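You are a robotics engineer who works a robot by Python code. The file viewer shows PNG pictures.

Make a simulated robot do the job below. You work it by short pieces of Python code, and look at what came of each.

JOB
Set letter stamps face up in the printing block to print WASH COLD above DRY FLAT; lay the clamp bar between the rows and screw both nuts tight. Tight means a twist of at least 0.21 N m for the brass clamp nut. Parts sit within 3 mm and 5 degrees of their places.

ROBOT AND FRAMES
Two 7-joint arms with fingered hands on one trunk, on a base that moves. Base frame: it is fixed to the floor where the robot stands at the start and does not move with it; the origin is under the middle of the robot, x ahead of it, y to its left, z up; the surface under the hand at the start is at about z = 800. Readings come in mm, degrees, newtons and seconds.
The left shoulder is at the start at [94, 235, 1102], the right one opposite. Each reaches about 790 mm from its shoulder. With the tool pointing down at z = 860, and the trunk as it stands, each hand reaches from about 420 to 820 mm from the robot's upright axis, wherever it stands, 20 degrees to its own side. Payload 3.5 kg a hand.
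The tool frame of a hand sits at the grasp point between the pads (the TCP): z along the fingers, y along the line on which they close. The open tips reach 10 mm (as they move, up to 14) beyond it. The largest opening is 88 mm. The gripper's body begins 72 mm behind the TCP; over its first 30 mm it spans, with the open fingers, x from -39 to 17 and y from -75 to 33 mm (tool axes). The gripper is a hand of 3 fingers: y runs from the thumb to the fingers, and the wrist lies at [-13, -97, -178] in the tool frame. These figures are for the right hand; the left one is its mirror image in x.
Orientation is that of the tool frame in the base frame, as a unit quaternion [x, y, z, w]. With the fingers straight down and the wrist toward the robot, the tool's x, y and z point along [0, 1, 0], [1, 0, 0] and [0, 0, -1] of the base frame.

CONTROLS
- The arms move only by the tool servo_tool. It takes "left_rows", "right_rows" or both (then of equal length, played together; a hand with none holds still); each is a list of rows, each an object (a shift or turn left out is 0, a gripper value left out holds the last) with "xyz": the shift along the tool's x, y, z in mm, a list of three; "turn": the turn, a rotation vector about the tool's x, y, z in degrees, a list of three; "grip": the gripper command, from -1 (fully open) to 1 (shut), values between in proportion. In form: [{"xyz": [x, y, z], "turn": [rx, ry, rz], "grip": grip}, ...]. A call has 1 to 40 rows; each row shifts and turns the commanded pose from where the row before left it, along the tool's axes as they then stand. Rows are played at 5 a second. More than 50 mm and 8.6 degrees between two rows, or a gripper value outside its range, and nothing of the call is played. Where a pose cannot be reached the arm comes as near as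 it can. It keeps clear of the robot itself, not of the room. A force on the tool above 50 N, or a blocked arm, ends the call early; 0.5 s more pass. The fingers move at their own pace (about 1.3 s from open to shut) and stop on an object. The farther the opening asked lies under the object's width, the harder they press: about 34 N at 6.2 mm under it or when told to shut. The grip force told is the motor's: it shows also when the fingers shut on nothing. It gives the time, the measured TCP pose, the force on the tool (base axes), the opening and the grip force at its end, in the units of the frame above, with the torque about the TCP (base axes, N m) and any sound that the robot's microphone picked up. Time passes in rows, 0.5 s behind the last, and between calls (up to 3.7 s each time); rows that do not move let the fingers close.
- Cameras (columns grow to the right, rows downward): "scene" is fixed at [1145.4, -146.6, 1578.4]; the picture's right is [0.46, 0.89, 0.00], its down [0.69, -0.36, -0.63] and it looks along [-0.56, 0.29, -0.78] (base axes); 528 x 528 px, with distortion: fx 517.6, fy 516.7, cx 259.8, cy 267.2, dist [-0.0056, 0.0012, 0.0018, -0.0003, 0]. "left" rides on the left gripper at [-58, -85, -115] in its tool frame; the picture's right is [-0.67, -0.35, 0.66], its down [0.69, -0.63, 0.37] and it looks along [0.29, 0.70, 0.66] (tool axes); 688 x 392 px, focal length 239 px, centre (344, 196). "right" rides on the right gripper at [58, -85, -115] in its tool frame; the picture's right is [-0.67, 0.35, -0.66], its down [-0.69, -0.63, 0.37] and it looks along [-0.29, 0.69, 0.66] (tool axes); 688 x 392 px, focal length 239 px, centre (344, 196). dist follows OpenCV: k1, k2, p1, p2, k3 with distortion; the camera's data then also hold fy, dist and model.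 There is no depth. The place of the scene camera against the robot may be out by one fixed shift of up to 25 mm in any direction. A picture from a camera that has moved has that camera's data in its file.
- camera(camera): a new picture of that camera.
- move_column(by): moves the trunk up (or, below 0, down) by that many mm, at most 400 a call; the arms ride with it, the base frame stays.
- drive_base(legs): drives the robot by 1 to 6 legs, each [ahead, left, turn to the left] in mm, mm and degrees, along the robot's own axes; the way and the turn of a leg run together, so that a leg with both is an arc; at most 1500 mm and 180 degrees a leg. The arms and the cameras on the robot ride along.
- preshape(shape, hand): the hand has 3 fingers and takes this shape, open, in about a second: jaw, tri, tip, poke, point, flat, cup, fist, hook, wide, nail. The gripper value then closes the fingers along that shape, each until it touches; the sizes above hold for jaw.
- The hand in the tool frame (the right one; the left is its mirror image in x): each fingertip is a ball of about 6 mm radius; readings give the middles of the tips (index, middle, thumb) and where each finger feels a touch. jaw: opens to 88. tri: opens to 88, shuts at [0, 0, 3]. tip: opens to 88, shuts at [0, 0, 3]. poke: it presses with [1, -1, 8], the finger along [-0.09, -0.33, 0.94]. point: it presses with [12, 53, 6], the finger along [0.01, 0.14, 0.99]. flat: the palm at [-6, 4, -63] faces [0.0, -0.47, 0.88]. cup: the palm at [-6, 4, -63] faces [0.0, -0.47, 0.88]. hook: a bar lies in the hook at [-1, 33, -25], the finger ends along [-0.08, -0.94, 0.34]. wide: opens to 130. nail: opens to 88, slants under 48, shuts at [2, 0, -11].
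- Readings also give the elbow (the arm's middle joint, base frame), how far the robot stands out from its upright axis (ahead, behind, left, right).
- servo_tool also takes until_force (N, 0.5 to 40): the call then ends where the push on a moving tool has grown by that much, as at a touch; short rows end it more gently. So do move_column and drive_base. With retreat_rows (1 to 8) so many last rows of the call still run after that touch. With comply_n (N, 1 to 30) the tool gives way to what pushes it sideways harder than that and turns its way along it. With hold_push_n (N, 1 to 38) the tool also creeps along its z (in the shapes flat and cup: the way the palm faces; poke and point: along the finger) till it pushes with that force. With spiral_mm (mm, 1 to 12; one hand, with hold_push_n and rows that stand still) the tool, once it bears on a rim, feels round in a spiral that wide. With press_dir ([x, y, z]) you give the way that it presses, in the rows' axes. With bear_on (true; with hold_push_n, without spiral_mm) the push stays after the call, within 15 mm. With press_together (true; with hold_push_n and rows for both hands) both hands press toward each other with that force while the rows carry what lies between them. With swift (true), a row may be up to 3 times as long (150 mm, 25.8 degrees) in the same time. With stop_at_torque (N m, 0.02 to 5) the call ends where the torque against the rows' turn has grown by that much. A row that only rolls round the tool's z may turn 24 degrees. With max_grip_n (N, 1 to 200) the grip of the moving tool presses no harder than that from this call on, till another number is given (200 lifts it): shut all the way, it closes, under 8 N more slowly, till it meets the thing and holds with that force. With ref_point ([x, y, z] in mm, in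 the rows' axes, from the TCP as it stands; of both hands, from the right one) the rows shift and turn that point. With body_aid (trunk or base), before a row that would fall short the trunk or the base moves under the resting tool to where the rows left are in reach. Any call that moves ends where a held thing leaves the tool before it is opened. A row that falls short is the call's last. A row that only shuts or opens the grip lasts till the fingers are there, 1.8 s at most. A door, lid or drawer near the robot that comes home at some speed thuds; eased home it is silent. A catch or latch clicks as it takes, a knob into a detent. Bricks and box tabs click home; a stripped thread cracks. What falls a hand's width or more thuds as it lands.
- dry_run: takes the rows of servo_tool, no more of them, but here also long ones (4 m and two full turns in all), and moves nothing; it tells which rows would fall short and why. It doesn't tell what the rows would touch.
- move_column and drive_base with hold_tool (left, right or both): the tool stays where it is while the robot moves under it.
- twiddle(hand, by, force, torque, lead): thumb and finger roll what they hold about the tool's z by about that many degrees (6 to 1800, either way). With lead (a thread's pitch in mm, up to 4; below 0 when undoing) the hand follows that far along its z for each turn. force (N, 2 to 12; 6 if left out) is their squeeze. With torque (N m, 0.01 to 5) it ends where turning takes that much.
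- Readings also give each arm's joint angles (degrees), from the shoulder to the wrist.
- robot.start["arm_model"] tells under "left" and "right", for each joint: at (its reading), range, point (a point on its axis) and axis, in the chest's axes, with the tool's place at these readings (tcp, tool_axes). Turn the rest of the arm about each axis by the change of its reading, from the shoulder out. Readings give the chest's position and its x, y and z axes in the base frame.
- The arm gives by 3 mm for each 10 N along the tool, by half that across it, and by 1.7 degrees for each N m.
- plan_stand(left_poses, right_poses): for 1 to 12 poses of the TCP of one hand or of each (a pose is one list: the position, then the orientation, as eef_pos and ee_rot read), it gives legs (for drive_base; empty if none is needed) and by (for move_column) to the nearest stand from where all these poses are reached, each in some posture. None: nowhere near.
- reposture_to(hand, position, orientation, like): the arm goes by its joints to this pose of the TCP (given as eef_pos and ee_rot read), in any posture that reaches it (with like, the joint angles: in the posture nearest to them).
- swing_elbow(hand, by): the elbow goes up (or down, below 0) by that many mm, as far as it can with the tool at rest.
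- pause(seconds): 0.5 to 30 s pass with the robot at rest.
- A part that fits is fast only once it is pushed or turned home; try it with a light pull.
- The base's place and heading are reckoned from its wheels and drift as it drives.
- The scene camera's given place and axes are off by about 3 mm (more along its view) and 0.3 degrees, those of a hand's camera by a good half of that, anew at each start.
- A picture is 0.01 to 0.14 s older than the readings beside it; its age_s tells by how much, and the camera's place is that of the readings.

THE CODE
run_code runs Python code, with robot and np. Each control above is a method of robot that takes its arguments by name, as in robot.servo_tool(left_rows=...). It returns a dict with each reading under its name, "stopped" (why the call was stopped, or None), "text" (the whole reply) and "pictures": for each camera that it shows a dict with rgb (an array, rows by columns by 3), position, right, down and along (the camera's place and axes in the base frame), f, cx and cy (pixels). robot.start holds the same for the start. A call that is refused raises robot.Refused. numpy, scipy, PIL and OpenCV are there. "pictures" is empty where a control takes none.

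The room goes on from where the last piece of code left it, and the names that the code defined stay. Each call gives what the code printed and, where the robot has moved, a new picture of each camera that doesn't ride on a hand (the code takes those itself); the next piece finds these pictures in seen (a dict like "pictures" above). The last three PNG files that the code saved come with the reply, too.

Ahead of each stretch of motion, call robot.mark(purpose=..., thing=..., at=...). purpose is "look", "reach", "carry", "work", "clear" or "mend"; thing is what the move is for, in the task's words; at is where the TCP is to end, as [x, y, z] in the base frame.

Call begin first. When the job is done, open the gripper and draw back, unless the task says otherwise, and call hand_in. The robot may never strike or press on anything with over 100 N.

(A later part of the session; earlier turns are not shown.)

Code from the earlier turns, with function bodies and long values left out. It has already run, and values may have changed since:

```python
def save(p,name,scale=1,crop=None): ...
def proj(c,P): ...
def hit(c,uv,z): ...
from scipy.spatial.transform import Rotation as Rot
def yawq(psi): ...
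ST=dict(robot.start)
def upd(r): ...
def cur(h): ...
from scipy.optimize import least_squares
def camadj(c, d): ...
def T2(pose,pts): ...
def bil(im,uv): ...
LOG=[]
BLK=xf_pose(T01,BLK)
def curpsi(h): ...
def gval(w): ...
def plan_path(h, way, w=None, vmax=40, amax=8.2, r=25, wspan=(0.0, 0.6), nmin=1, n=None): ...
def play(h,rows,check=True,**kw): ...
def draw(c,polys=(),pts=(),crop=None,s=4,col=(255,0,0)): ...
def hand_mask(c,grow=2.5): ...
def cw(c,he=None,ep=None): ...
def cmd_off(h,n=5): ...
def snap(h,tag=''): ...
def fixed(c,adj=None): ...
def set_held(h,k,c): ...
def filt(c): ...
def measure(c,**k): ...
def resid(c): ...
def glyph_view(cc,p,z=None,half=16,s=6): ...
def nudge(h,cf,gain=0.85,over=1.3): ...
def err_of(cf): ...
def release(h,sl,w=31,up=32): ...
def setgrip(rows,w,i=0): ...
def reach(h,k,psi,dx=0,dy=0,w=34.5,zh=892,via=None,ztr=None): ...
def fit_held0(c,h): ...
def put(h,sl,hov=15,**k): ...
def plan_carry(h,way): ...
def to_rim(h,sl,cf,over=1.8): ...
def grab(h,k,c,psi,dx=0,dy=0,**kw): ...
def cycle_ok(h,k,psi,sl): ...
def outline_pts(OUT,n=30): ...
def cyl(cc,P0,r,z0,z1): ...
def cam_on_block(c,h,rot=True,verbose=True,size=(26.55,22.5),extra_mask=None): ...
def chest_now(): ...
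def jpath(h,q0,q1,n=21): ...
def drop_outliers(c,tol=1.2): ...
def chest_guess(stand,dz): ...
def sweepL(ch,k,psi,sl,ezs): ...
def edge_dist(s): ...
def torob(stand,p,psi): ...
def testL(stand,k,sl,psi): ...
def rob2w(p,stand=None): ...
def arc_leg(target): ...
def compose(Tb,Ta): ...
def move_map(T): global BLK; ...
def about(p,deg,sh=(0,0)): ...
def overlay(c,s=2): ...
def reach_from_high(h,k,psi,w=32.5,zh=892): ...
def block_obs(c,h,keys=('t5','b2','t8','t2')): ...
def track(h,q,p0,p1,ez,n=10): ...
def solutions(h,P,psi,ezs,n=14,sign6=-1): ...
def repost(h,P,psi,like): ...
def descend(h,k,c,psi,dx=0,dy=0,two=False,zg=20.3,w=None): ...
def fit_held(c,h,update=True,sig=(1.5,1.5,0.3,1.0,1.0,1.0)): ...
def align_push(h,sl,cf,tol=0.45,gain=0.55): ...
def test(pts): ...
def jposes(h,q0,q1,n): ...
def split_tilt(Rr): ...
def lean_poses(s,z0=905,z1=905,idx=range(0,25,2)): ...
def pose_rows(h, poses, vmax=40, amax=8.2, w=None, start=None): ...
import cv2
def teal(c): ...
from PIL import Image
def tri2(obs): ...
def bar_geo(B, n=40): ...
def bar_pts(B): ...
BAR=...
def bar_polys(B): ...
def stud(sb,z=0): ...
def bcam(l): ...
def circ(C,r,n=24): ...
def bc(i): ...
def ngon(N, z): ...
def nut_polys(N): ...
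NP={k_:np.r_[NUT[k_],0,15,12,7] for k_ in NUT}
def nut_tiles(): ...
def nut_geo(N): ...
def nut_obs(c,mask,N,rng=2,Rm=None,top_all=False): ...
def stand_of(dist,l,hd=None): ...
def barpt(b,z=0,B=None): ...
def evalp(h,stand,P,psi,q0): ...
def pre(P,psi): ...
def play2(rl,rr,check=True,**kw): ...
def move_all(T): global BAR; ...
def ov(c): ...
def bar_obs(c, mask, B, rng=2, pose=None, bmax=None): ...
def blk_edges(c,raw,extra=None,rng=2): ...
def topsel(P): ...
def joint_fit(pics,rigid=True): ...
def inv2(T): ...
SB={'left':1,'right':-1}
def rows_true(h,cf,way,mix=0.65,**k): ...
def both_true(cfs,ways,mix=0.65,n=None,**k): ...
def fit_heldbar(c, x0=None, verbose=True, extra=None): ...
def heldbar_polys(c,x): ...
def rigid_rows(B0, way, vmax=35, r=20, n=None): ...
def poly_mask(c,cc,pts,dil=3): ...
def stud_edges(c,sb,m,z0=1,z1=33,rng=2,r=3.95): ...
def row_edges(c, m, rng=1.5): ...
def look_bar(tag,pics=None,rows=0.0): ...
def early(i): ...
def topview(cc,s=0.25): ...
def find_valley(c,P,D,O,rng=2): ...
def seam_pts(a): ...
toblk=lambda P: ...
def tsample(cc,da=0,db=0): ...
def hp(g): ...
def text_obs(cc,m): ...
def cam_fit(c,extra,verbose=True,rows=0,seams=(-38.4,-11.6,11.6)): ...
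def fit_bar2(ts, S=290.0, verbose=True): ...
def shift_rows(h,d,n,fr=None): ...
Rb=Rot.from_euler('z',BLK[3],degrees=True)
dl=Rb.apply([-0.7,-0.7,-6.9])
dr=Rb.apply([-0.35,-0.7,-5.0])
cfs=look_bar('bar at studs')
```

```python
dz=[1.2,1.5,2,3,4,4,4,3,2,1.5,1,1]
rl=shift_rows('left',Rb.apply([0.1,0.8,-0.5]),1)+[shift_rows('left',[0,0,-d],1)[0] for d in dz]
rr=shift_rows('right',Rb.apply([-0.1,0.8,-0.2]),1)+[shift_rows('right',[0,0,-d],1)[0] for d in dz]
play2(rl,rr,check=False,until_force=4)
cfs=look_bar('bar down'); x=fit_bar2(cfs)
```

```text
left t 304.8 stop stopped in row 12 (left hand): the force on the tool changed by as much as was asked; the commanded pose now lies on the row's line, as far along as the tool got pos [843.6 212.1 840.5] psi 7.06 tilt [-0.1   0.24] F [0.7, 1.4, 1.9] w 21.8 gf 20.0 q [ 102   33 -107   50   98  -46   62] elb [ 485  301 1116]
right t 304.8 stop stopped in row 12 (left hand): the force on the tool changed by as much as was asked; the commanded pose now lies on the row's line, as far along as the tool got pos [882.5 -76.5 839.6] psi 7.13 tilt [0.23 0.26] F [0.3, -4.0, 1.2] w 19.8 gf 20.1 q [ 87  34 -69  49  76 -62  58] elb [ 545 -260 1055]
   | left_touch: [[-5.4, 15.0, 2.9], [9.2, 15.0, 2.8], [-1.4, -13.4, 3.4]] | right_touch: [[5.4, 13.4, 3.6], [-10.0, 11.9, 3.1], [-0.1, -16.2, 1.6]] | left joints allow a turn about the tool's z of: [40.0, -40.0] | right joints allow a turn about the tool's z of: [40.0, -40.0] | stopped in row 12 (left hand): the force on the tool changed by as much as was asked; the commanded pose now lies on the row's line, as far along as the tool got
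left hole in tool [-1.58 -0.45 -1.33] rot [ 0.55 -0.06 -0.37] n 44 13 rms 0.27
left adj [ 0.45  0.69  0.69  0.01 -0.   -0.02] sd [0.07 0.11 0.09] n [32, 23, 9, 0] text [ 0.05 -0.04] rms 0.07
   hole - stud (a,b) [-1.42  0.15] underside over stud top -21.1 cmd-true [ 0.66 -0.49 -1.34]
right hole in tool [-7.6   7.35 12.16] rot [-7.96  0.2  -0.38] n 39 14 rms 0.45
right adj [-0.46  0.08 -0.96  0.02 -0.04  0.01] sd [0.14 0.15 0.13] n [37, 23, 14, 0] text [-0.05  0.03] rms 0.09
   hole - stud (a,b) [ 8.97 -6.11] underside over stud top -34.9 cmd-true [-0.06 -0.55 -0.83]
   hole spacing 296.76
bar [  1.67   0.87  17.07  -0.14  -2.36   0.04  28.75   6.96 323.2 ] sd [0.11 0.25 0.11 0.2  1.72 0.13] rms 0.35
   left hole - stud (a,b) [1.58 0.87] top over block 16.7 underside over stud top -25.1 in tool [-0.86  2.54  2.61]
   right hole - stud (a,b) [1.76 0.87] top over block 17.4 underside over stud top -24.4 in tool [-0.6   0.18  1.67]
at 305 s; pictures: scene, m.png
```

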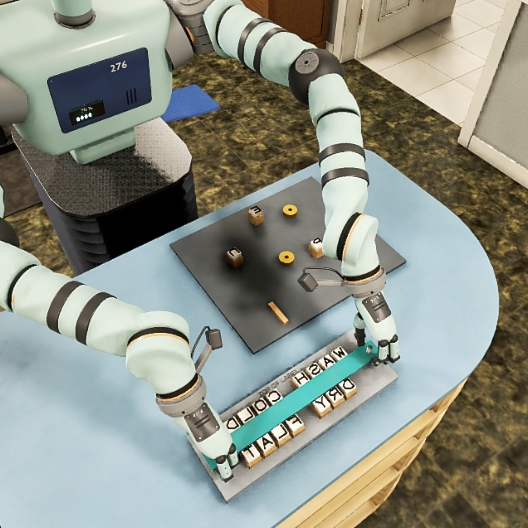

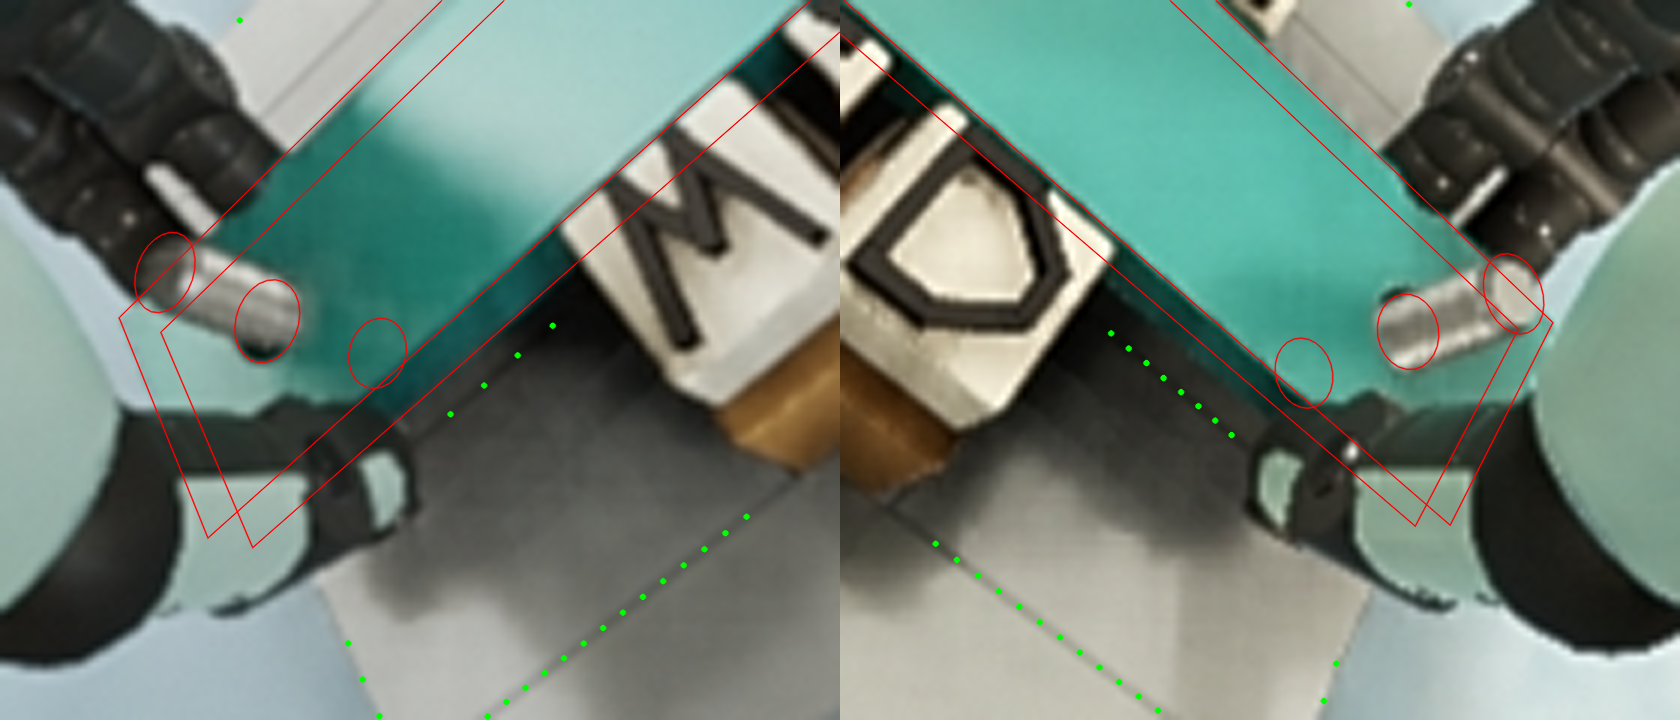

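```python
for h in cfs: print(h,np.round(toblk(cfs[h]['tcp']),2))
# side face of the bar in the last hanging pictures: brightness profile down the near face
for l in (LOG[-4],LOG[-3]):
    t=fixed(l); cc=cw(t); h=l['hand']; top={'left':43.8,'right':42.9}[h]; zs_=np.arange(-11,3.01,0.5); bs=np.arange(70,105,2.)*SB[h]
    pr=np.mean([bil(cc['rgb'].astype(np.float32),proj(cc,T2(BLK,np.c_[np.full(len(zs_),-14.2),np.full(len(zs_),b),top+zs_]))) for b in bs],0)
    print(l['tag'],h); print(np.c_[zs_,pr].round(1).T)
Image.fromarray(np.vstack([cfs['left']['rgb'],cfs['right']['rgb']])).resize((1376,1568),Image.BICUBIC).save('m.png')
```

```text
left [ -0.96 146.73  19.33]
right [   1.57 -143.54   19.09]
bar at studs left
[[-11.  -10.5 -10.   -9.5  -9.   -8.5  -8.   -7.5  -7.   -6.5  -6.   -5.5  -5.   -4.5  -4.   -3.5  -3.   -2.5  -2.   -1.5  -1.   -0.5   0.    0.5   1.    1.5   2.    2.5   3. ]
 [133.8 131.8 130.2 128.4 125.7 121.1 112.6  97.5  76.8  57.7  44.6  38.8  37.3  36.6  36.   35.7  35.7  35.4  34.1  33.   37.6  56.   84.5 113.4 132.7 140.4 142.5 142.8 143.3]
 [132.6 130.8 129.9 130.1 131.6 133.5 134.1 131.  123.4 116.2 113.7 115.5 118.7 120.9 122.1 122.7 123.2 123.  121.4 119.6 122.9 138.5 163.  186.6 200.1 202.9 201.3 199.4 198.7]
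 [124.4 122.9 122.4 122.9 125.1 128.1 130.2 128.6 122.5 116.6 115.  117.5 120.9 123.1 124.2 124.8 125.3 125.2 123.5 121.2 123.7 138.2 161.4 183.8 196.1 197.9 195.5 193.2 192.4]]
bar at studs right
[[-11.  -10.5 -10.   -9.5  -9.   -8.5  -8.   -7.5  -7.   -6.5  -6.   -5.5  -5.   -4.5  -4.   -3.5  -3.   -2.5  -2.   -1.5  -1.   -0.5   0.    0.5   1.    1.5   2.    2.5   3. ]
 [141.3 139.7 137.8 135.8 132.2 123.3 106.6  83.8  61.4  46.9  40.9  39.1  38.2  37.9  38.1  38.3  38.   36.7  33.6  29.8  33.5  54.8  91.3 125.4 140.5 141.9 140.3 139.5 140.1]
 [136.9 135.5 134.8 135.  136.  134.9 128.6 117.7 108.  104.8 107.1 110.8 113.4 114.8 115.9 116.7 116.9 116.3 114.2 112.1 118.  141.6 179.7 214.5 229.1 229.4 226.3 224.6 224.3]
 [121.3 120.  119.6 120.3 122.1 122.2 117.3 107.9  99.5  97.4 100.4 104.4 107.1 108.5 109.5 110.3 110.5 109.7 107.2 104.1 108.5 130.3 166.5 199.4 212.5 211.8 208.2 206.1 205.8]]
at 305 s; pictures: m.png
```

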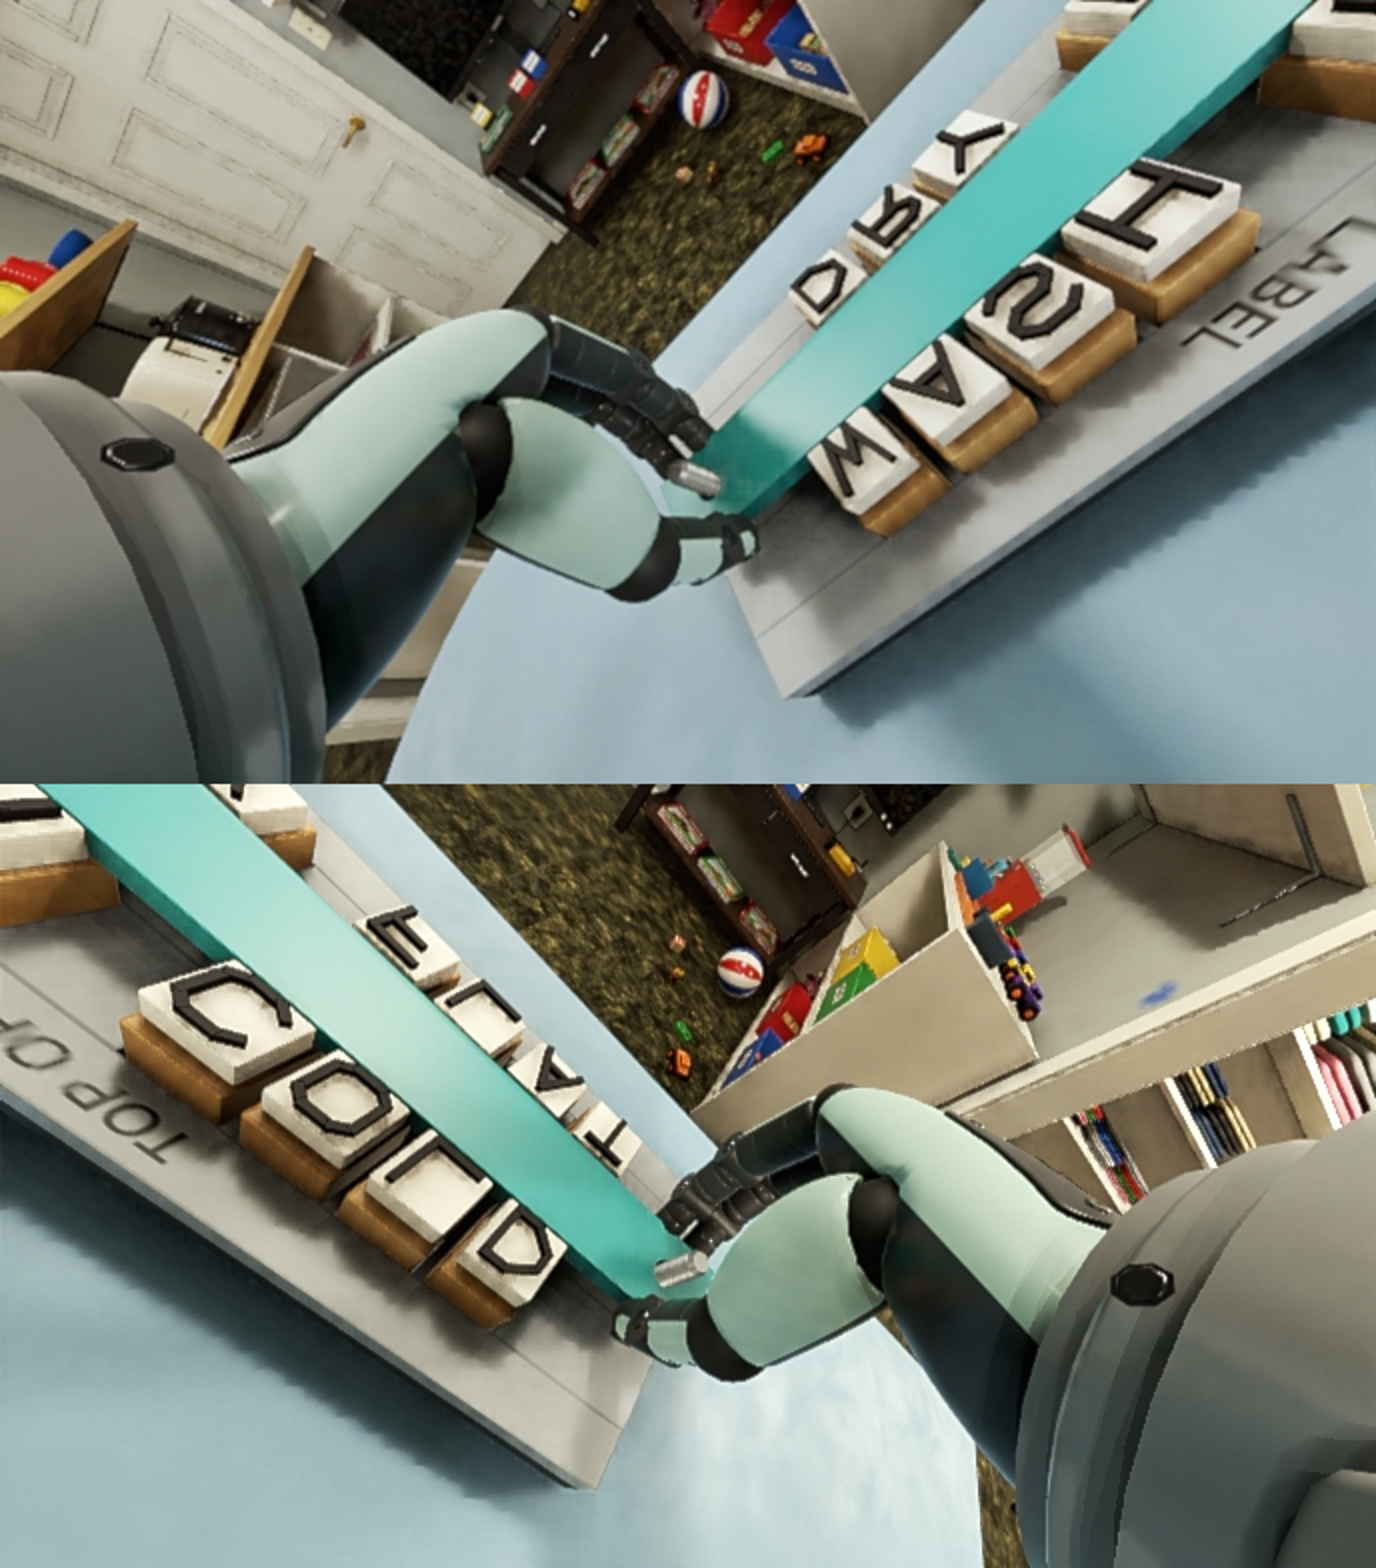

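```python
BAR[6]=7.5
psi1=NP['n1'][3]-15; psi2=NP['n2'][3]-15-60; print(NP,psi1,psi2)
Pl=cur('left')[0]; Pr=cur('right')[0]; n1=NP['n1'][:2]; offr=cmd_off('right')
wayl=[(Pl[0],Pl[1],890,curpsi('left')),(Pl[0]-60,Pl[1]+55,905,0),(630,430,905,-35)]
wayr=[(Pr[0],Pr[1],890,curpsi('right')),(Pr[0]-40,Pr[1]+40,905,6),(n1[0]+15,n1[1]-15,900,psi1),(n1[0]-offr[0],n1[1]-offr[1],885,psi1)]
n=max(len(plan_path('left',wayl,r=18)),len(plan_path('right',wayr,r=18)))
rl=[{'grip':gval(42)},{'xyz':[0,0,-3]}]; rr=[{'grip':gval(42)},{'xyz':[0,0,-3]}]
a=plan_path('left',wayl,r=18,n=n); b=plan_path('right',wayr,r=18,n=n); a[0]['xyz'][2]+=3; b[0]['xyz'][2]+=3
rl+=a; rr+=b; print(len(rl)); print(np.round([r_.get('xyz',[0,0,0]) for r_ in rr],1))
print(robot.dry_run(left_rows=rl,right_rows=rr)['text'])
```

```text
{'n1': array([595.93543433, 199.80275091, 824.03225202,  18.57159267,  14.96352167,  10.89818984,   8.42880273]), 'n2': array([487.79677496, 269.68586217, 824.06438633,  23.06292701,  14.95090838,  10.89389116,   8.56088063])} 3.5715926700801575 -51.93707299147019
15
[[  0.    0.    0. ]
 [  0.    0.   -3. ]
 [  0.1   0.1 -12.8]
 [  3.3  -2.4 -30.7]
 [ 28.3 -22.  -14.5]
 [ 30.2 -24.8  -4.1]
 [ 30.  -25.6   0.6]
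 [ 29.8 -25.7   0.6]
 [ 29.7 -25.9   0.6]
 [ 29.6 -26.    0.6]
 [ 29.4 -26.2   0.6]
 [ 29.3 -26.3   0.6]
 [ 29.2 -26.5   0.6]
 [ 22.4 -20.6   6.4]
 [  9.5  -8.8   8.9]]
every row is in reach
left fingertips at the last pose, as now bent (base frame): [[642.0, 414.0, 900.0], [650.0, 427.0, 900.0], [615.0, 439.0, 900.0]]
right fingertips at the last pose, as now bent (base frame): [[611.0, 205.0, 882.0], [612.0, 191.0, 882.0], [575.0, 198.0, 883.0]]
at 305 s; pictures: scene
```

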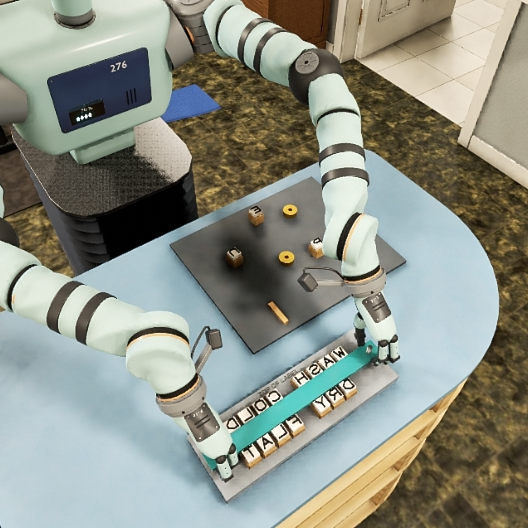

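```python
robot.mark(purpose='clear',thing='clamp bar',at=[float(Pr[0]),float(Pr[1]),880.])
up=[{'grip':gval(42)},{'xyz':[0,0,-7]},{'xyz':[0,0,-16]},{'xyz':[0,0,-17]}]
play2(up,up,check=False)
cl=snap('left','bar laid'); cr=snap('right','bar laid')
def bar_on(z=18,a=0,b=0): return np.r_[T2(BLK,[a,b,z]),BLK[3],BAR[4:]]
def barmask(c,dil=4): return poly_mask(c,cw(c),np.concatenate(bar_polys(bar_on())[:2]),dil)
for c in (cl,cr): cam_fit(c,barmask(c))
Image.fromarray(np.vstack([draw(cw(fixed(c)),[pl[(pl-c['position'])@c['along']>25] for pl in bar_polys(bar_on())]+[circ(stud(SB[c['hand']],35.8),4)],crop=cr_,s=5) for c,cr_ in ((cl,(330,130,630,300)),(cr,(58,130,358,300)))])).save('m.png')
```

```text
left t 308.6 stop None pos [843.8 212.9 880.5] psi 7.06 tilt [-0.1   0.24] F [0.4, -0.6, 0.1] w 41.6 gf 0.0 q [ 106   36 -105   53  100  -50   62] elb [ 481  305 1138]
right t 308.6 stop None pos [883.4 -76.8 880.1] psi 7.22 tilt [0.15 0.17] F [-0.5, 0.1, -0.4] w 41.1 gf 0.0 q [ 90  36 -67  52  79 -68  59] elb [ 546 -268 1072]
   | left joints allow a turn about the tool's z of: [40.0, -40.0] | right joints allow a turn about the tool's z of: [40.0, -40.0]
left adj [ 0.27  0.28  0.11  0.   -0.    0.02] sd [0.09 0.12 0.11] n [48, 24, 0, 0] text [ 0.   -0.01] rms 0.07
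right adj [-0.72  0.09 -0.5   0.18 -0.05 -0.01] sd [0.24 0.28 0.22] n [66, 24, 0, 0] text [-0.02  0.08] rms 0.10
at 309 s; pictures: scene, m.png
```

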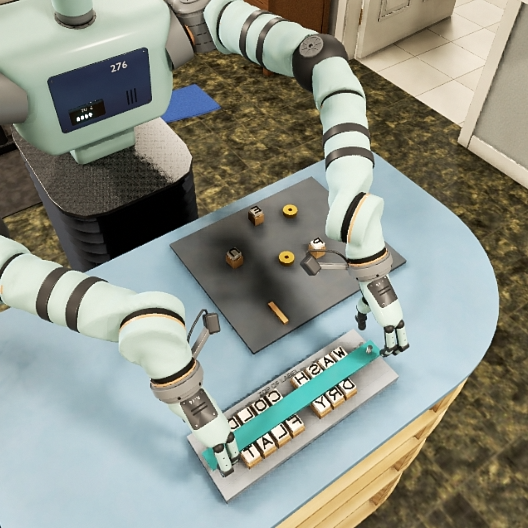

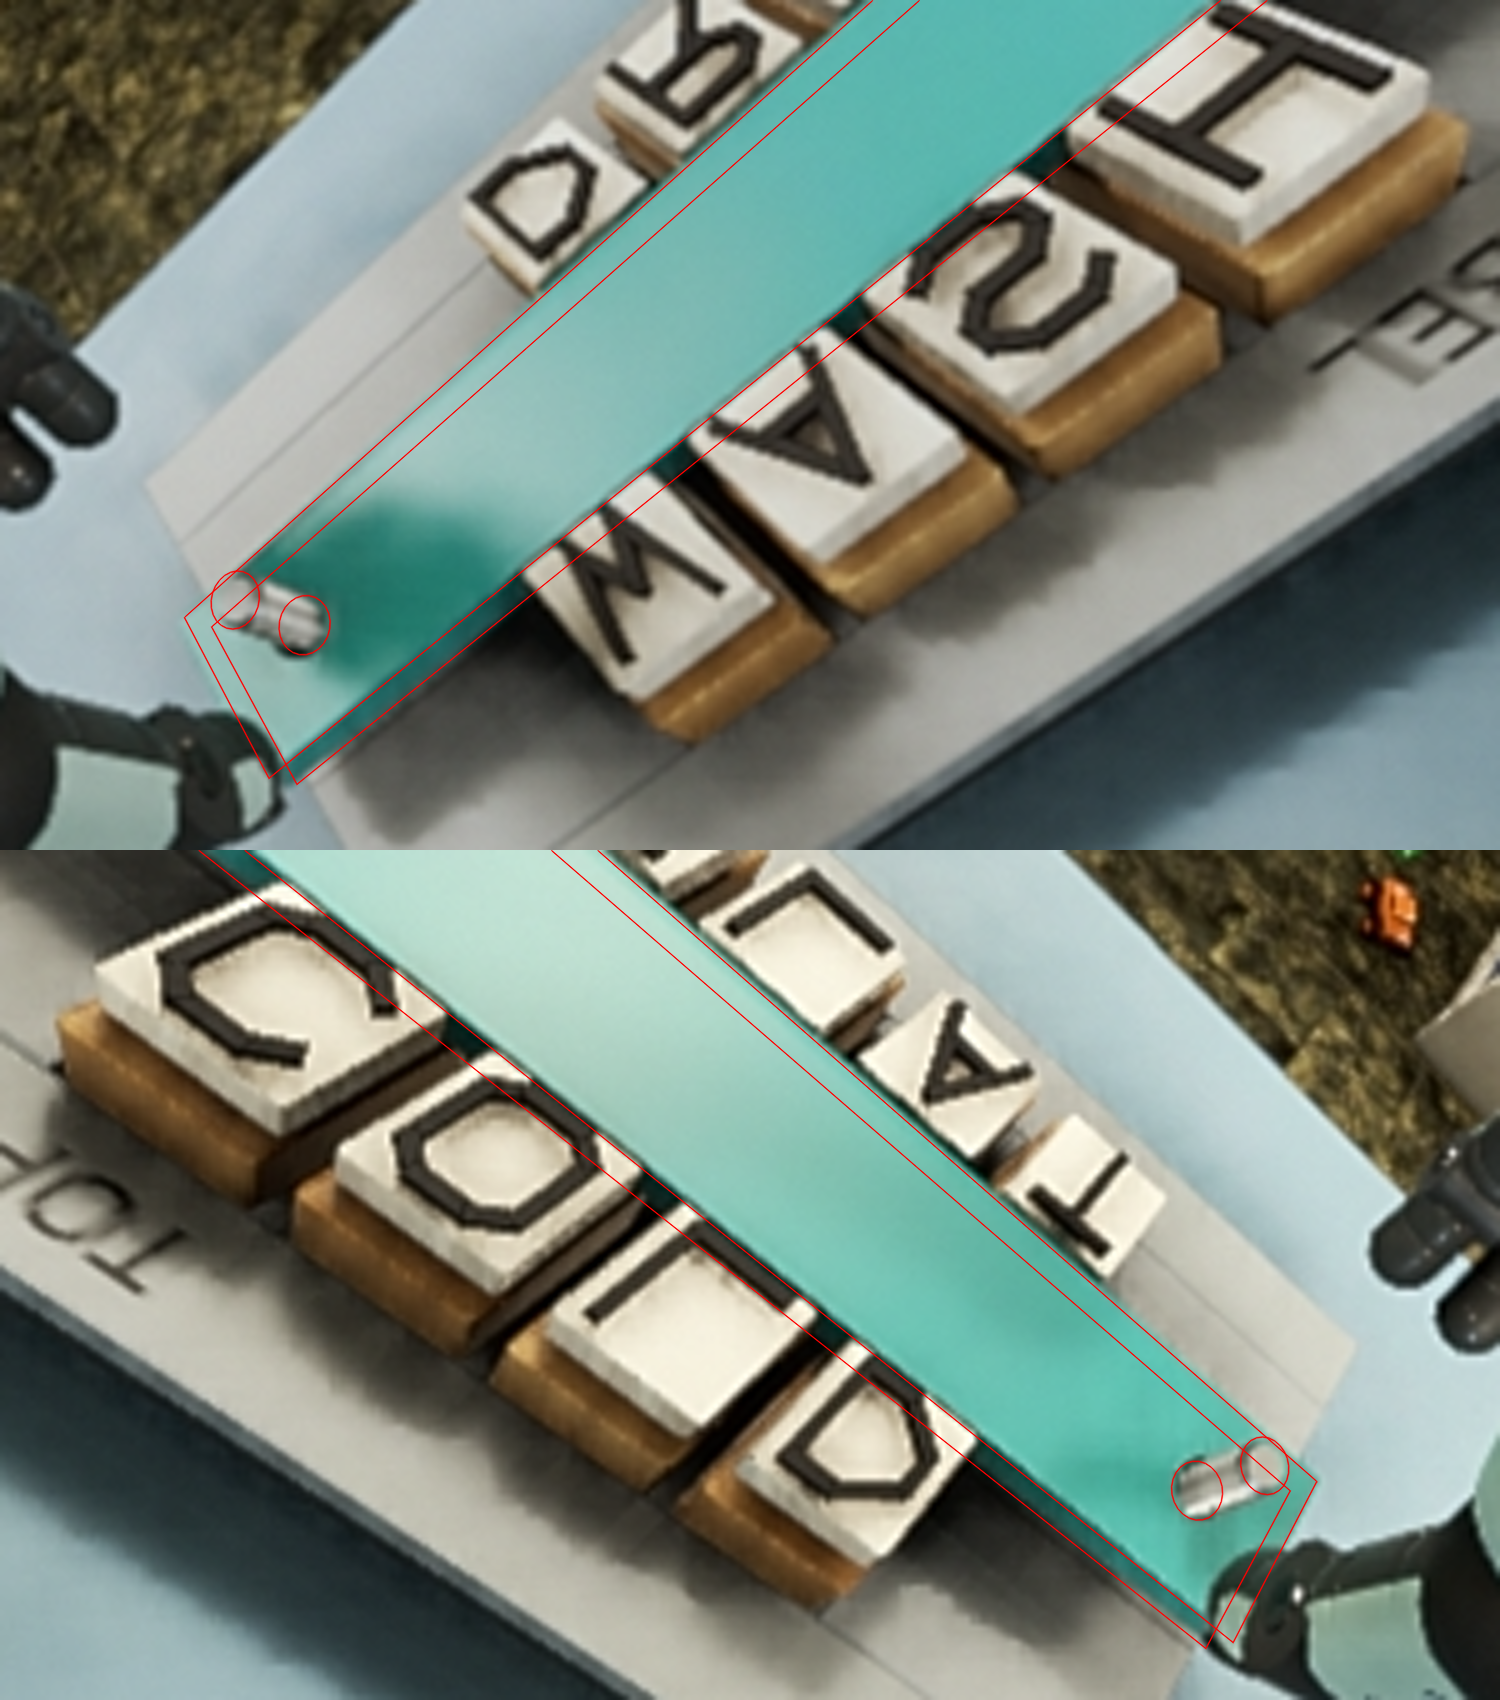

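```python
robot.mark(purpose='reach',thing='brass clamp nut',at=[float(n1[0]),float(n1[1]),822.])
for h in ('right','left'):
    r=upd(robot.preshape(shape='tip',hand=h)); print(h,ST[h+'_shape'],ST[h+'_width'],ST[h+'_fingertips'],r['stopped'])
Pl=cur('left')[0]; Pr=cur('right')[0]; offr=cmd_off('right')
wayl=[(Pl[0]-40,Pl[1]+40,900,2),(630,430,905,-35)]
wayr=[(Pr[0]-30,Pr[1]+30,900,6),(n1[0]+15,n1[1]-15,898,psi1),(n1[0]-offr[0],n1[1]-offr[1],882,psi1)]
n=max(len(plan_path('left',wayl,r=18)),len(plan_path('right',wayr,r=18)))
rl=setgrip(plan_path('left',wayl,r=18,n=n),43,0); rr=setgrip(plan_path('right',wayr,r=18,n=n),43,0)
play2(rl,rr)
cr=snap('right','n1 hover'); print(ST['right_fingertips'],ST['left_fingertips'])
save(draw(cw(cr),nut_polys(NP['n1']),crop=(180,150,460,350),s=5),'r.png')
```

```text
right tip 79.7 [[0.4, 46.3, 3.6], [-8.4, -3.3, -35.0], [0.2, -48.8, 1.9]] None
left tip 77.9 [[0.1, 49.3, 2.6], [7.8, -3.5, -36.4], [-0.2, -49.3, 2.6]] None
left t 315.1 stop None pos [632.1 427.4 903.3] psi -34.97 tilt [ 0.05 -0.1 ] F [-0.2, 0.9, 0.0] w 43.0 gf 0.1 q [ 86  92 -86  92 137 -48 -25] elb [ 279  512 1159]
right t 315.1 stop None pos [595.2 197.4 882.5] psi 3.81 tilt [-0.4  -0.26] F [0.1, 1.6, 0.6] w 42.3 gf 0.1 q [ 103    8  -79   81   87 -109  134] elb [ 522 -107 1096]
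   | left joints allow a turn about the tool's z of: [70.0, -20.0] | right joints allow a turn about the tool's z of: [30.0, -140.0]
[[0.0, 27.7, 3.1], [-7.8, -3.1, -39.3], [0.5, -27.4, 1.8]] [[0.7, 27.6, 2.5], [6.3, -2.9, -40.2], [0.1, -27.9, 2.5]]
at 315 s; pictures: scene, r.png
```

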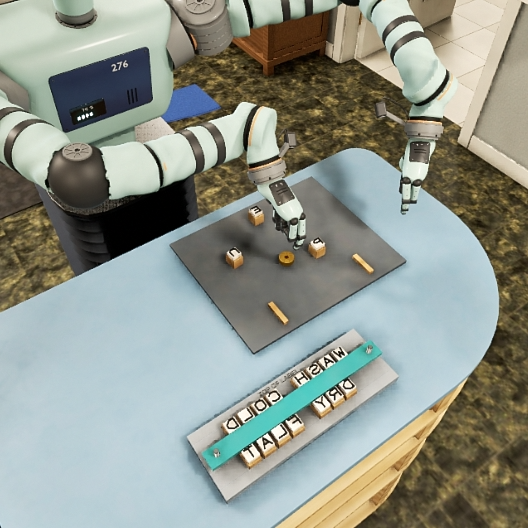

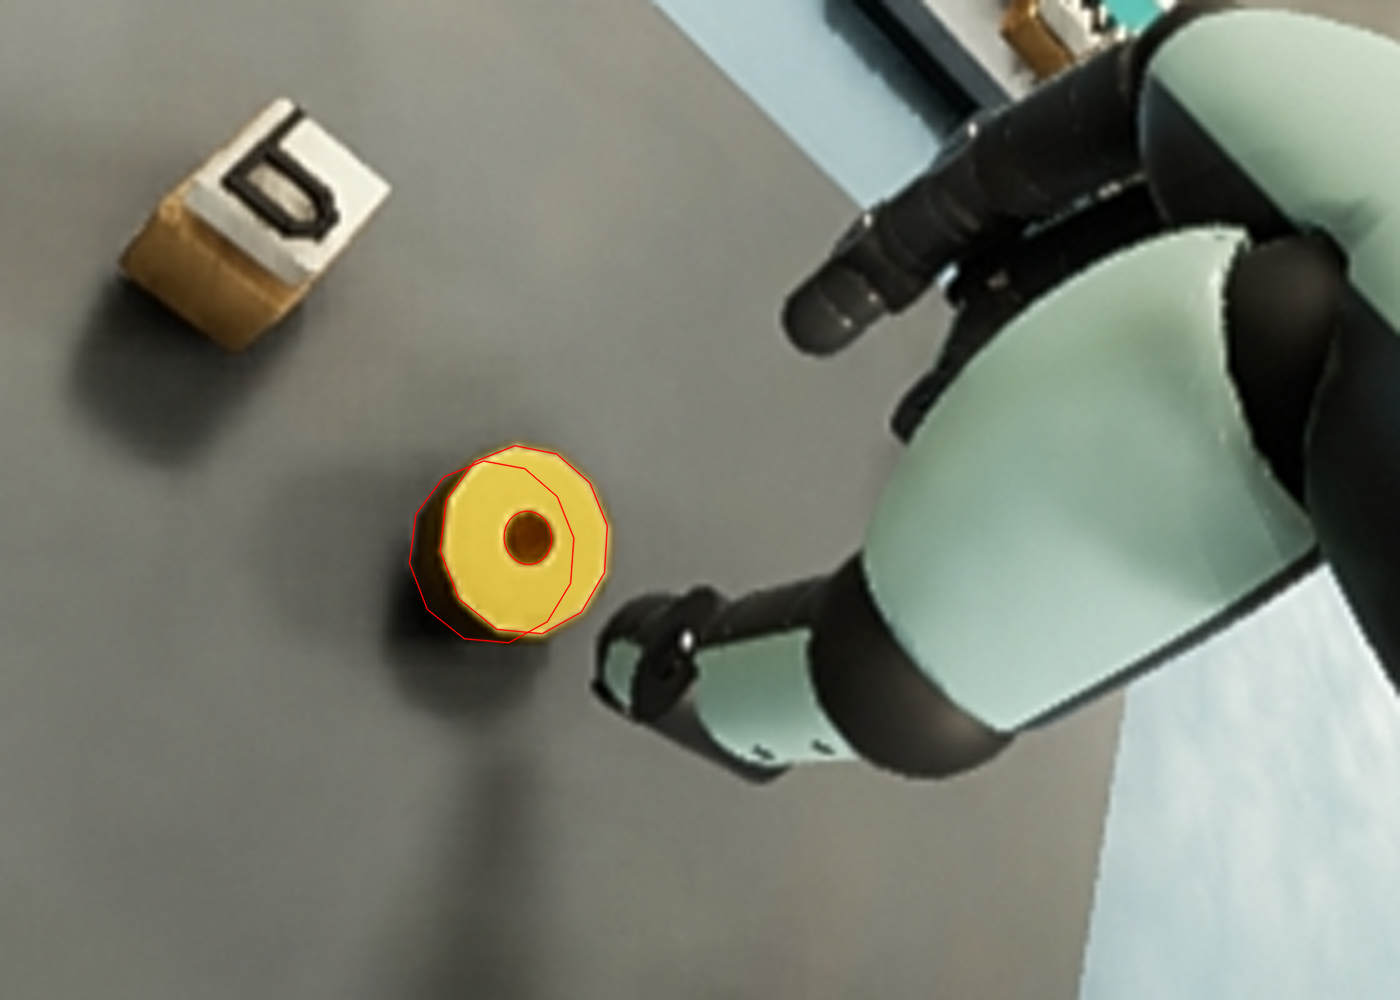

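```python
def cam_on_nut(c,nk,verbose=True):
    cc=cw(c); N=NP[nk]; x=np.zeros(6); Pw=nut_geo(N)[0]+N[:3]; m=hand_mask(c)
    for it in range(4):
        tg,n,ok=nut_obs(camadj(cc,x),m,N,3 if it==0 else 1.5)
        f=lambda x: np.r_[0.5*np.sum((proj(camadj(cc,x),Pw)-tg)*n,1)[ok],x*np.array([.4,.4,.4,8,8,8])]
        s=least_squares(f,x,loss='soft_l1',f_scale=0.2); x=s.x
    c['adj']=x; t=fixed(c)
    if verbose: print('adj',np.round(x[:3],2),'n',ok.sum(),'rms %.2f'%np.std(s.fun[:-6]),'nut top in tool',np.round(t['R'].inv().apply(N[:3]-t['tcp']),2),'cmd-true',np.round(t['cmd']-t['tcp'],2))
    return t
def show_nut(t,nk):
    h=t['hand']; crop=(300,180,440,310) if h=='left' else (248,180,388,310); save(draw(cw(t),nut_polys(NP[nk]),crop=crop,s=7),'r.png')
cf=cam_on_nut(cr,'n1'); h='right'
g=NP['n1'][:2]-yawq(psi1).apply([0.1,0,0])[:2]
play(h,rows_true(h,cf,[np.r_[g,845,psi1],np.r_[g,821.8,psi1]],vmax=20,r=10))
cr=snap(h,'n1 open'); cf=cam_on_nut(cr,'n1'); show_nut(cf,'n1')
```

```text
adj [-0.1   0.3  -0.04] n 46 rms 0.07 nut top in tool [ 1.23  1.16 58.89] cmd-true [-0.12  0.34 -1.3 ]
right t 316.5 stop None pos [596.1 198.7 820.4] psi 3.40 tilt [-0.16 -0.  ] F [-0.6, 0.6, 1.0] w 42.3 gf 0.0 q [  98    5  -84   77   79 -102  134] elb [ 516 -106 1063]
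   | right joints allow a turn about the tool's z of: [40.0, -140.0]
adj [-0.2   0.57 -0.08] n 33 rms 0.09 nut top in tool [-0.2  -0.02 -2.69] cmd-true [ 0.26 -0.19 -0.03]
at 317 s; pictures: scene, r.png
```

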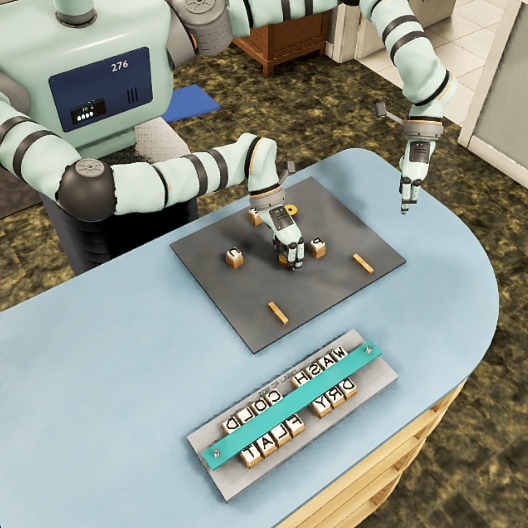

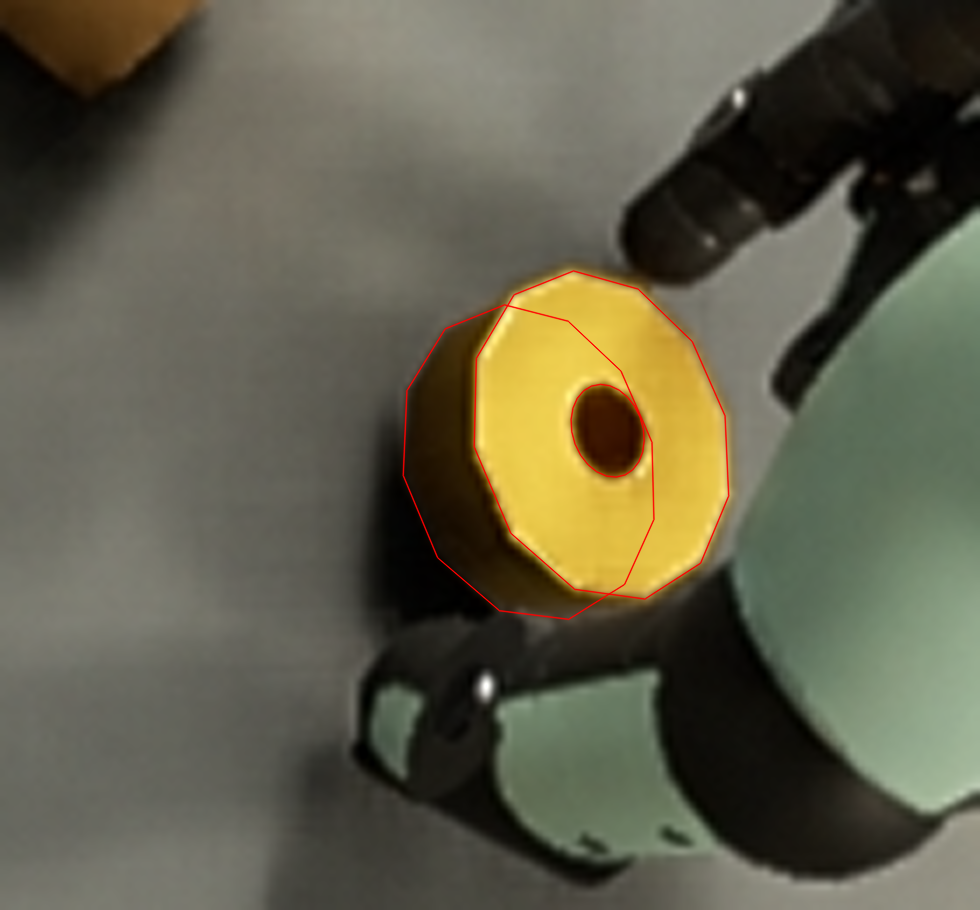

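```python
play(h,[{'grip':1}],check=False,max_grip_n=12); print(ST['right_fingertips'])
R0=np.array([[0,1,0],[1,0,0],[0,0,-1.]])
NH={}
def fit_heldnut(c,x0,verbose=True,extra=None,prior=(0.05,0.05,0.3,0.05,0.05)):
    # x: top centre in the tool (3), tilt about the tool's x and y (deg), phase (deg)
    cc=cw(c); Rt=c['R'].as_matrix(); x=np.array(x0,float); m=hand_mask(c); dims=[14.96,10.9,8.48]
    if extra is not None: m=m|extra
    def pose(x): return np.r_[c['tcp']+Rt@x[:3],x[5],dims],Rt@Rot.from_rotvec(np.radians([x[3],x[4],0])).as_matrix()@R0
    for it in range(4):
        N,Rm=pose(x); tg,n,ok=nut_obs(cc,m,N,3 if it==0 else 1.5,Rm)
        def f(x):
            N,Rm=pose(x); return np.r_[0.5*np.sum((proj(cc,nut_geo(N)[0]@Rm.T+N[:3])-tg)*n,1)[ok],(x[:5]-np.array(x0[:5]))*prior]
        s=least_squares(f,x,loss='soft_l1',f_scale=0.2); x=s.x
    N,Rm=pose(x); bot=x[:3]+Rt.T@Rm@[0,0,-12.3]; sd=np.sqrt(np.diag(np.linalg.inv(s.jac.T@s.jac)))*0.12
    if verbose: print('nut top in tool',np.round(x[:3],2),'tilt',np.round(x[3:5],1),'phase %.1f'%x[5],'bottom',np.round(bot,2),'sd',np.round(sd,2),'n',ok.sum(),'rms %.2f'%np.std(s.fun[:-5]))
    return x,bot,np.array([cw(c) and hit(cc,u,N[2]) for u in tg[ok]])
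def heldnut_polys(c,x):
    Rt=c['R'].as_matrix(); Rm=Rt@Rot.from_rotvec(np.radians([x[3],x[4],0])).as_matrix()@R0
    return [p@Rm.T+c['tcp']+Rt@x[:3] for p in nut_polys(np.r_[0,0,0,x[5],14.96,10.9,8.48])]
cr=snap(h,'n1 shut'); NH[h],bot,pts=fit_heldnut(cr,[-0.2,0,-2.7,0,0,15])
save(draw(cw(cr),heldnut_polys(cr,NH[h]),pts=pts,crop=(248,180,388,310),s=7),'r.png')
```

```text
right t 318.0 stop None pos [596.6 198.9 820.6] psi 3.40 tilt [-0.16 -0.  ] F [0.4, 0.6, -0.4] w 25.1 gf 12.2 q [  98    5  -84   77   79 -102  134] elb [ 516 -106 1063]
   | left_mean force: [-0.02, 0.06, 0.06] | right_mean force: [0.27, 0.0, -0.06] | right_touch: [[-0.6, 14.0, 2.6], -, [-1.1, -15.3, 1.3]] | right joints allow a turn about the tool's z of: [40.0, -140.0]
[[-0.1, 17.5, 3.0], [-7.3, -2.7, -43.9], [0.6, -19.2, 1.8]]
nut top in tool [-1.11 -0.07 -2.4 ] tilt [1. 0.] phase 15.3 bottom [-1.1  -0.28  9.89] sd [0.17 0.27 0.36 0.94 0.94 1.91] n 26 rms 0.09
at 318 s; pictures: scene, r.png
```

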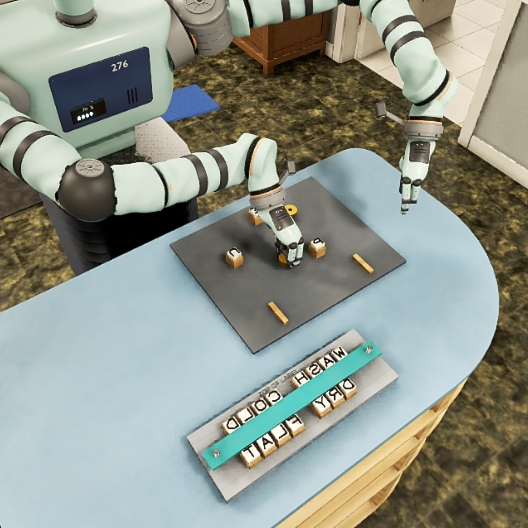

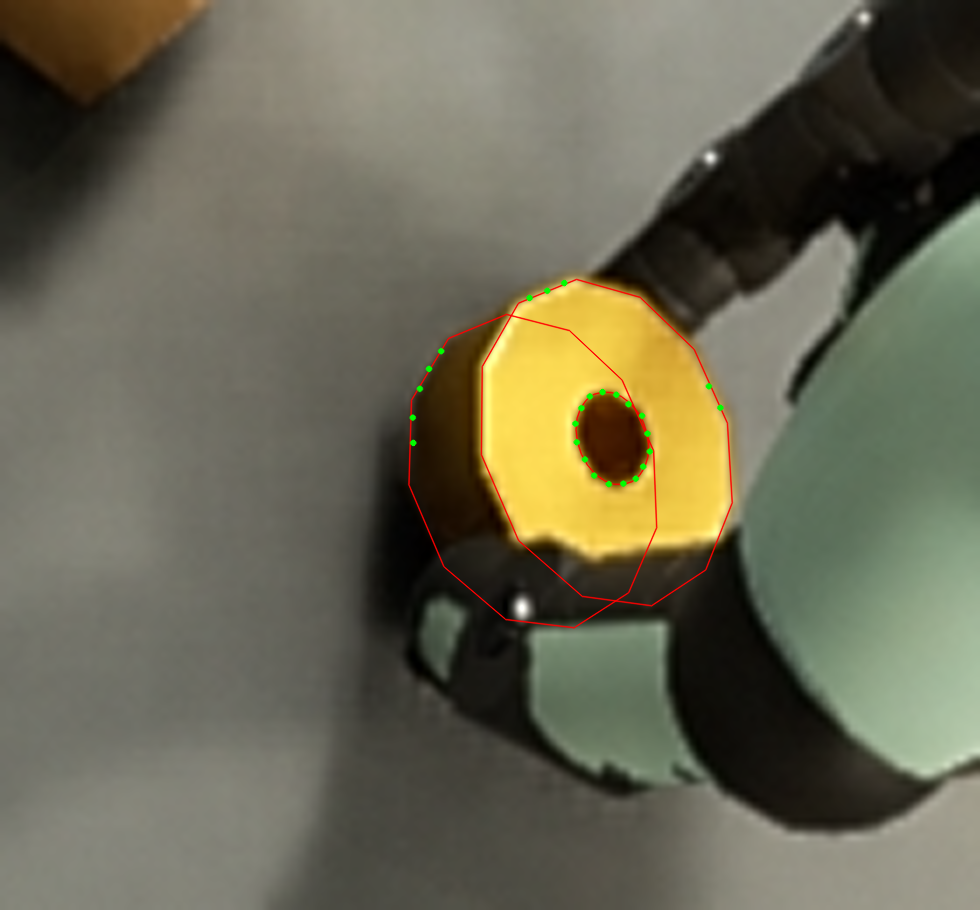

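```python
def carry_nut(h,psi,bot,hov=6,via=None):
    s_=stud(SB[h],35.8); t_=s_[:2]-yawq(psi).apply([bot[0],bot[1],0])[:2]; zt=s_[2]+bot[2]; P,R=cur(h)
    robot.mark(purpose='carry',thing='brass clamp nut',at=[float(t_[0]),float(t_[1]),float(zt)])
    d=t_-P[:2]; d/=np.linalg.norm(d)
    way=[(P[0],P[1],872,curpsi(h)),(*(P[:2]+d*50),892,curpsi(h)*0.88+psi*0.12)]+(via or [])+[(*t_,894,psi),(*t_,zt+hov,psi)]
    play(h,plan_carry(h,way))
def thumb_poly_mask(c):
    m=np.zeros(c['rgb'].shape[:2],np.uint8); pl=np.array([(300,268),(312,254),(326,253),(334,256),(351,253),(353,244),(362,225),(400,200),(688,200),(688,392),(300,392)])
    if c['hand']=='left': pl=np.c_[687-pl[:,0],pl[:,1]]
    cv2.fillPoly(m,[pl.astype(np.int32)],1); return m>0
_hm=hand_mask
def fit_heldnut2(c,x0,**k):
    global hand_mask
    hand_mask=thumb_poly_mask
    try: return fit_heldnut(c,x0,**k)
    finally: hand_mask=_hm
NH[h],bot,pts=fit_heldnut2(cr,[-0.6,0,-2.7,0,0,15])
def look_nut(h,tag,c=None):
    c=c or snap(h,tag); x0=NH[h].copy(); x0[3:5]=0; NH[h],bot,pts=fit_heldnut2(c,x0); cc=cw(c)
    cam_fit(c,barmask(c)|poly_mask(c,cc,np.concatenate(heldnut_polys(c,NH[h])[:2]),3),seams=(-38.4,)); t=fixed(c)
    t['err']=toblk(t['tcp']+t['R'].apply(bot))-[0,145*SB[h],35.8]; t['bot']=bot; tp=toblk(t['tcp']+t['R'].apply(NH[h][:3]))-[0,145*SB[h],0]; t['top']=tp
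    print('   nut bottom - stud top (a,b,z)',np.round(t['err'],2),'top',np.round(tp,2),'tcp',np.round(toblk(t['tcp'])-[0,145*SB[h],0],2),'cmd-true',np.round(t['cmd']-t['tcp'],2))
    crop=(300,180,440,310) if h=='left' else (248,180,388,310)
    save(draw(cw(t),heldnut_polys(t,NH[h])+[circ(stud(SB[h],18.3),4),circ(stud(SB[h],35.8),4)],crop=crop,s=7),'r.png'); return t
carry_nut(h,10,bot)
cf=look_nut(h,'n1 over stud')
```

```text
nut top in tool [-1.15 -0.   -2.34] tilt [0.4 0.6] phase 16.4 bottom [-1.02 -0.09  9.96] sd [0.17 0.27 0.35 0.55 0.61 1.44] n 35 rms 0.08
right t 321.5 stop None pos [883.1 -76.3 873.4] psi 10.06 tilt [0.54 0.29] F [-0.4, 0.0, -0.3] w 24.0 gf 11.9 q [ 89  36 -68  52  79 -65  55] elb [ 550 -272 1069]
   | right_touch: [[-0.6, 13.5, 3.1], -, [0.2, -15.2, 2.2]] | right joints allow a turn about the tool's z of: [50.0, -40.0]
nut top in tool [-1.09  0.06 -2.05] tilt [0.3 0.2] phase 14.3 bottom [-1.04  0.01 10.25] sd [0.14 0.22 0.31 0.56 0.62 1.31] n 38 rms 0.09
right adj [-0.51 -0.43 -0.78  0.08 -0.08  0.01] sd [0.26 0.28 0.23] n [64, 24] text [-0.02  0.09] rms 0.10
   nut bottom - stud top (a,b,z) [1.26 0.89 5.77] top [ 1.16  0.81 53.87] tcp [ 1.07  1.9  51.82] cmd-true [-0.84 -0.49  1.2 ]
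at 322 s; pictures: scene, r.png
```

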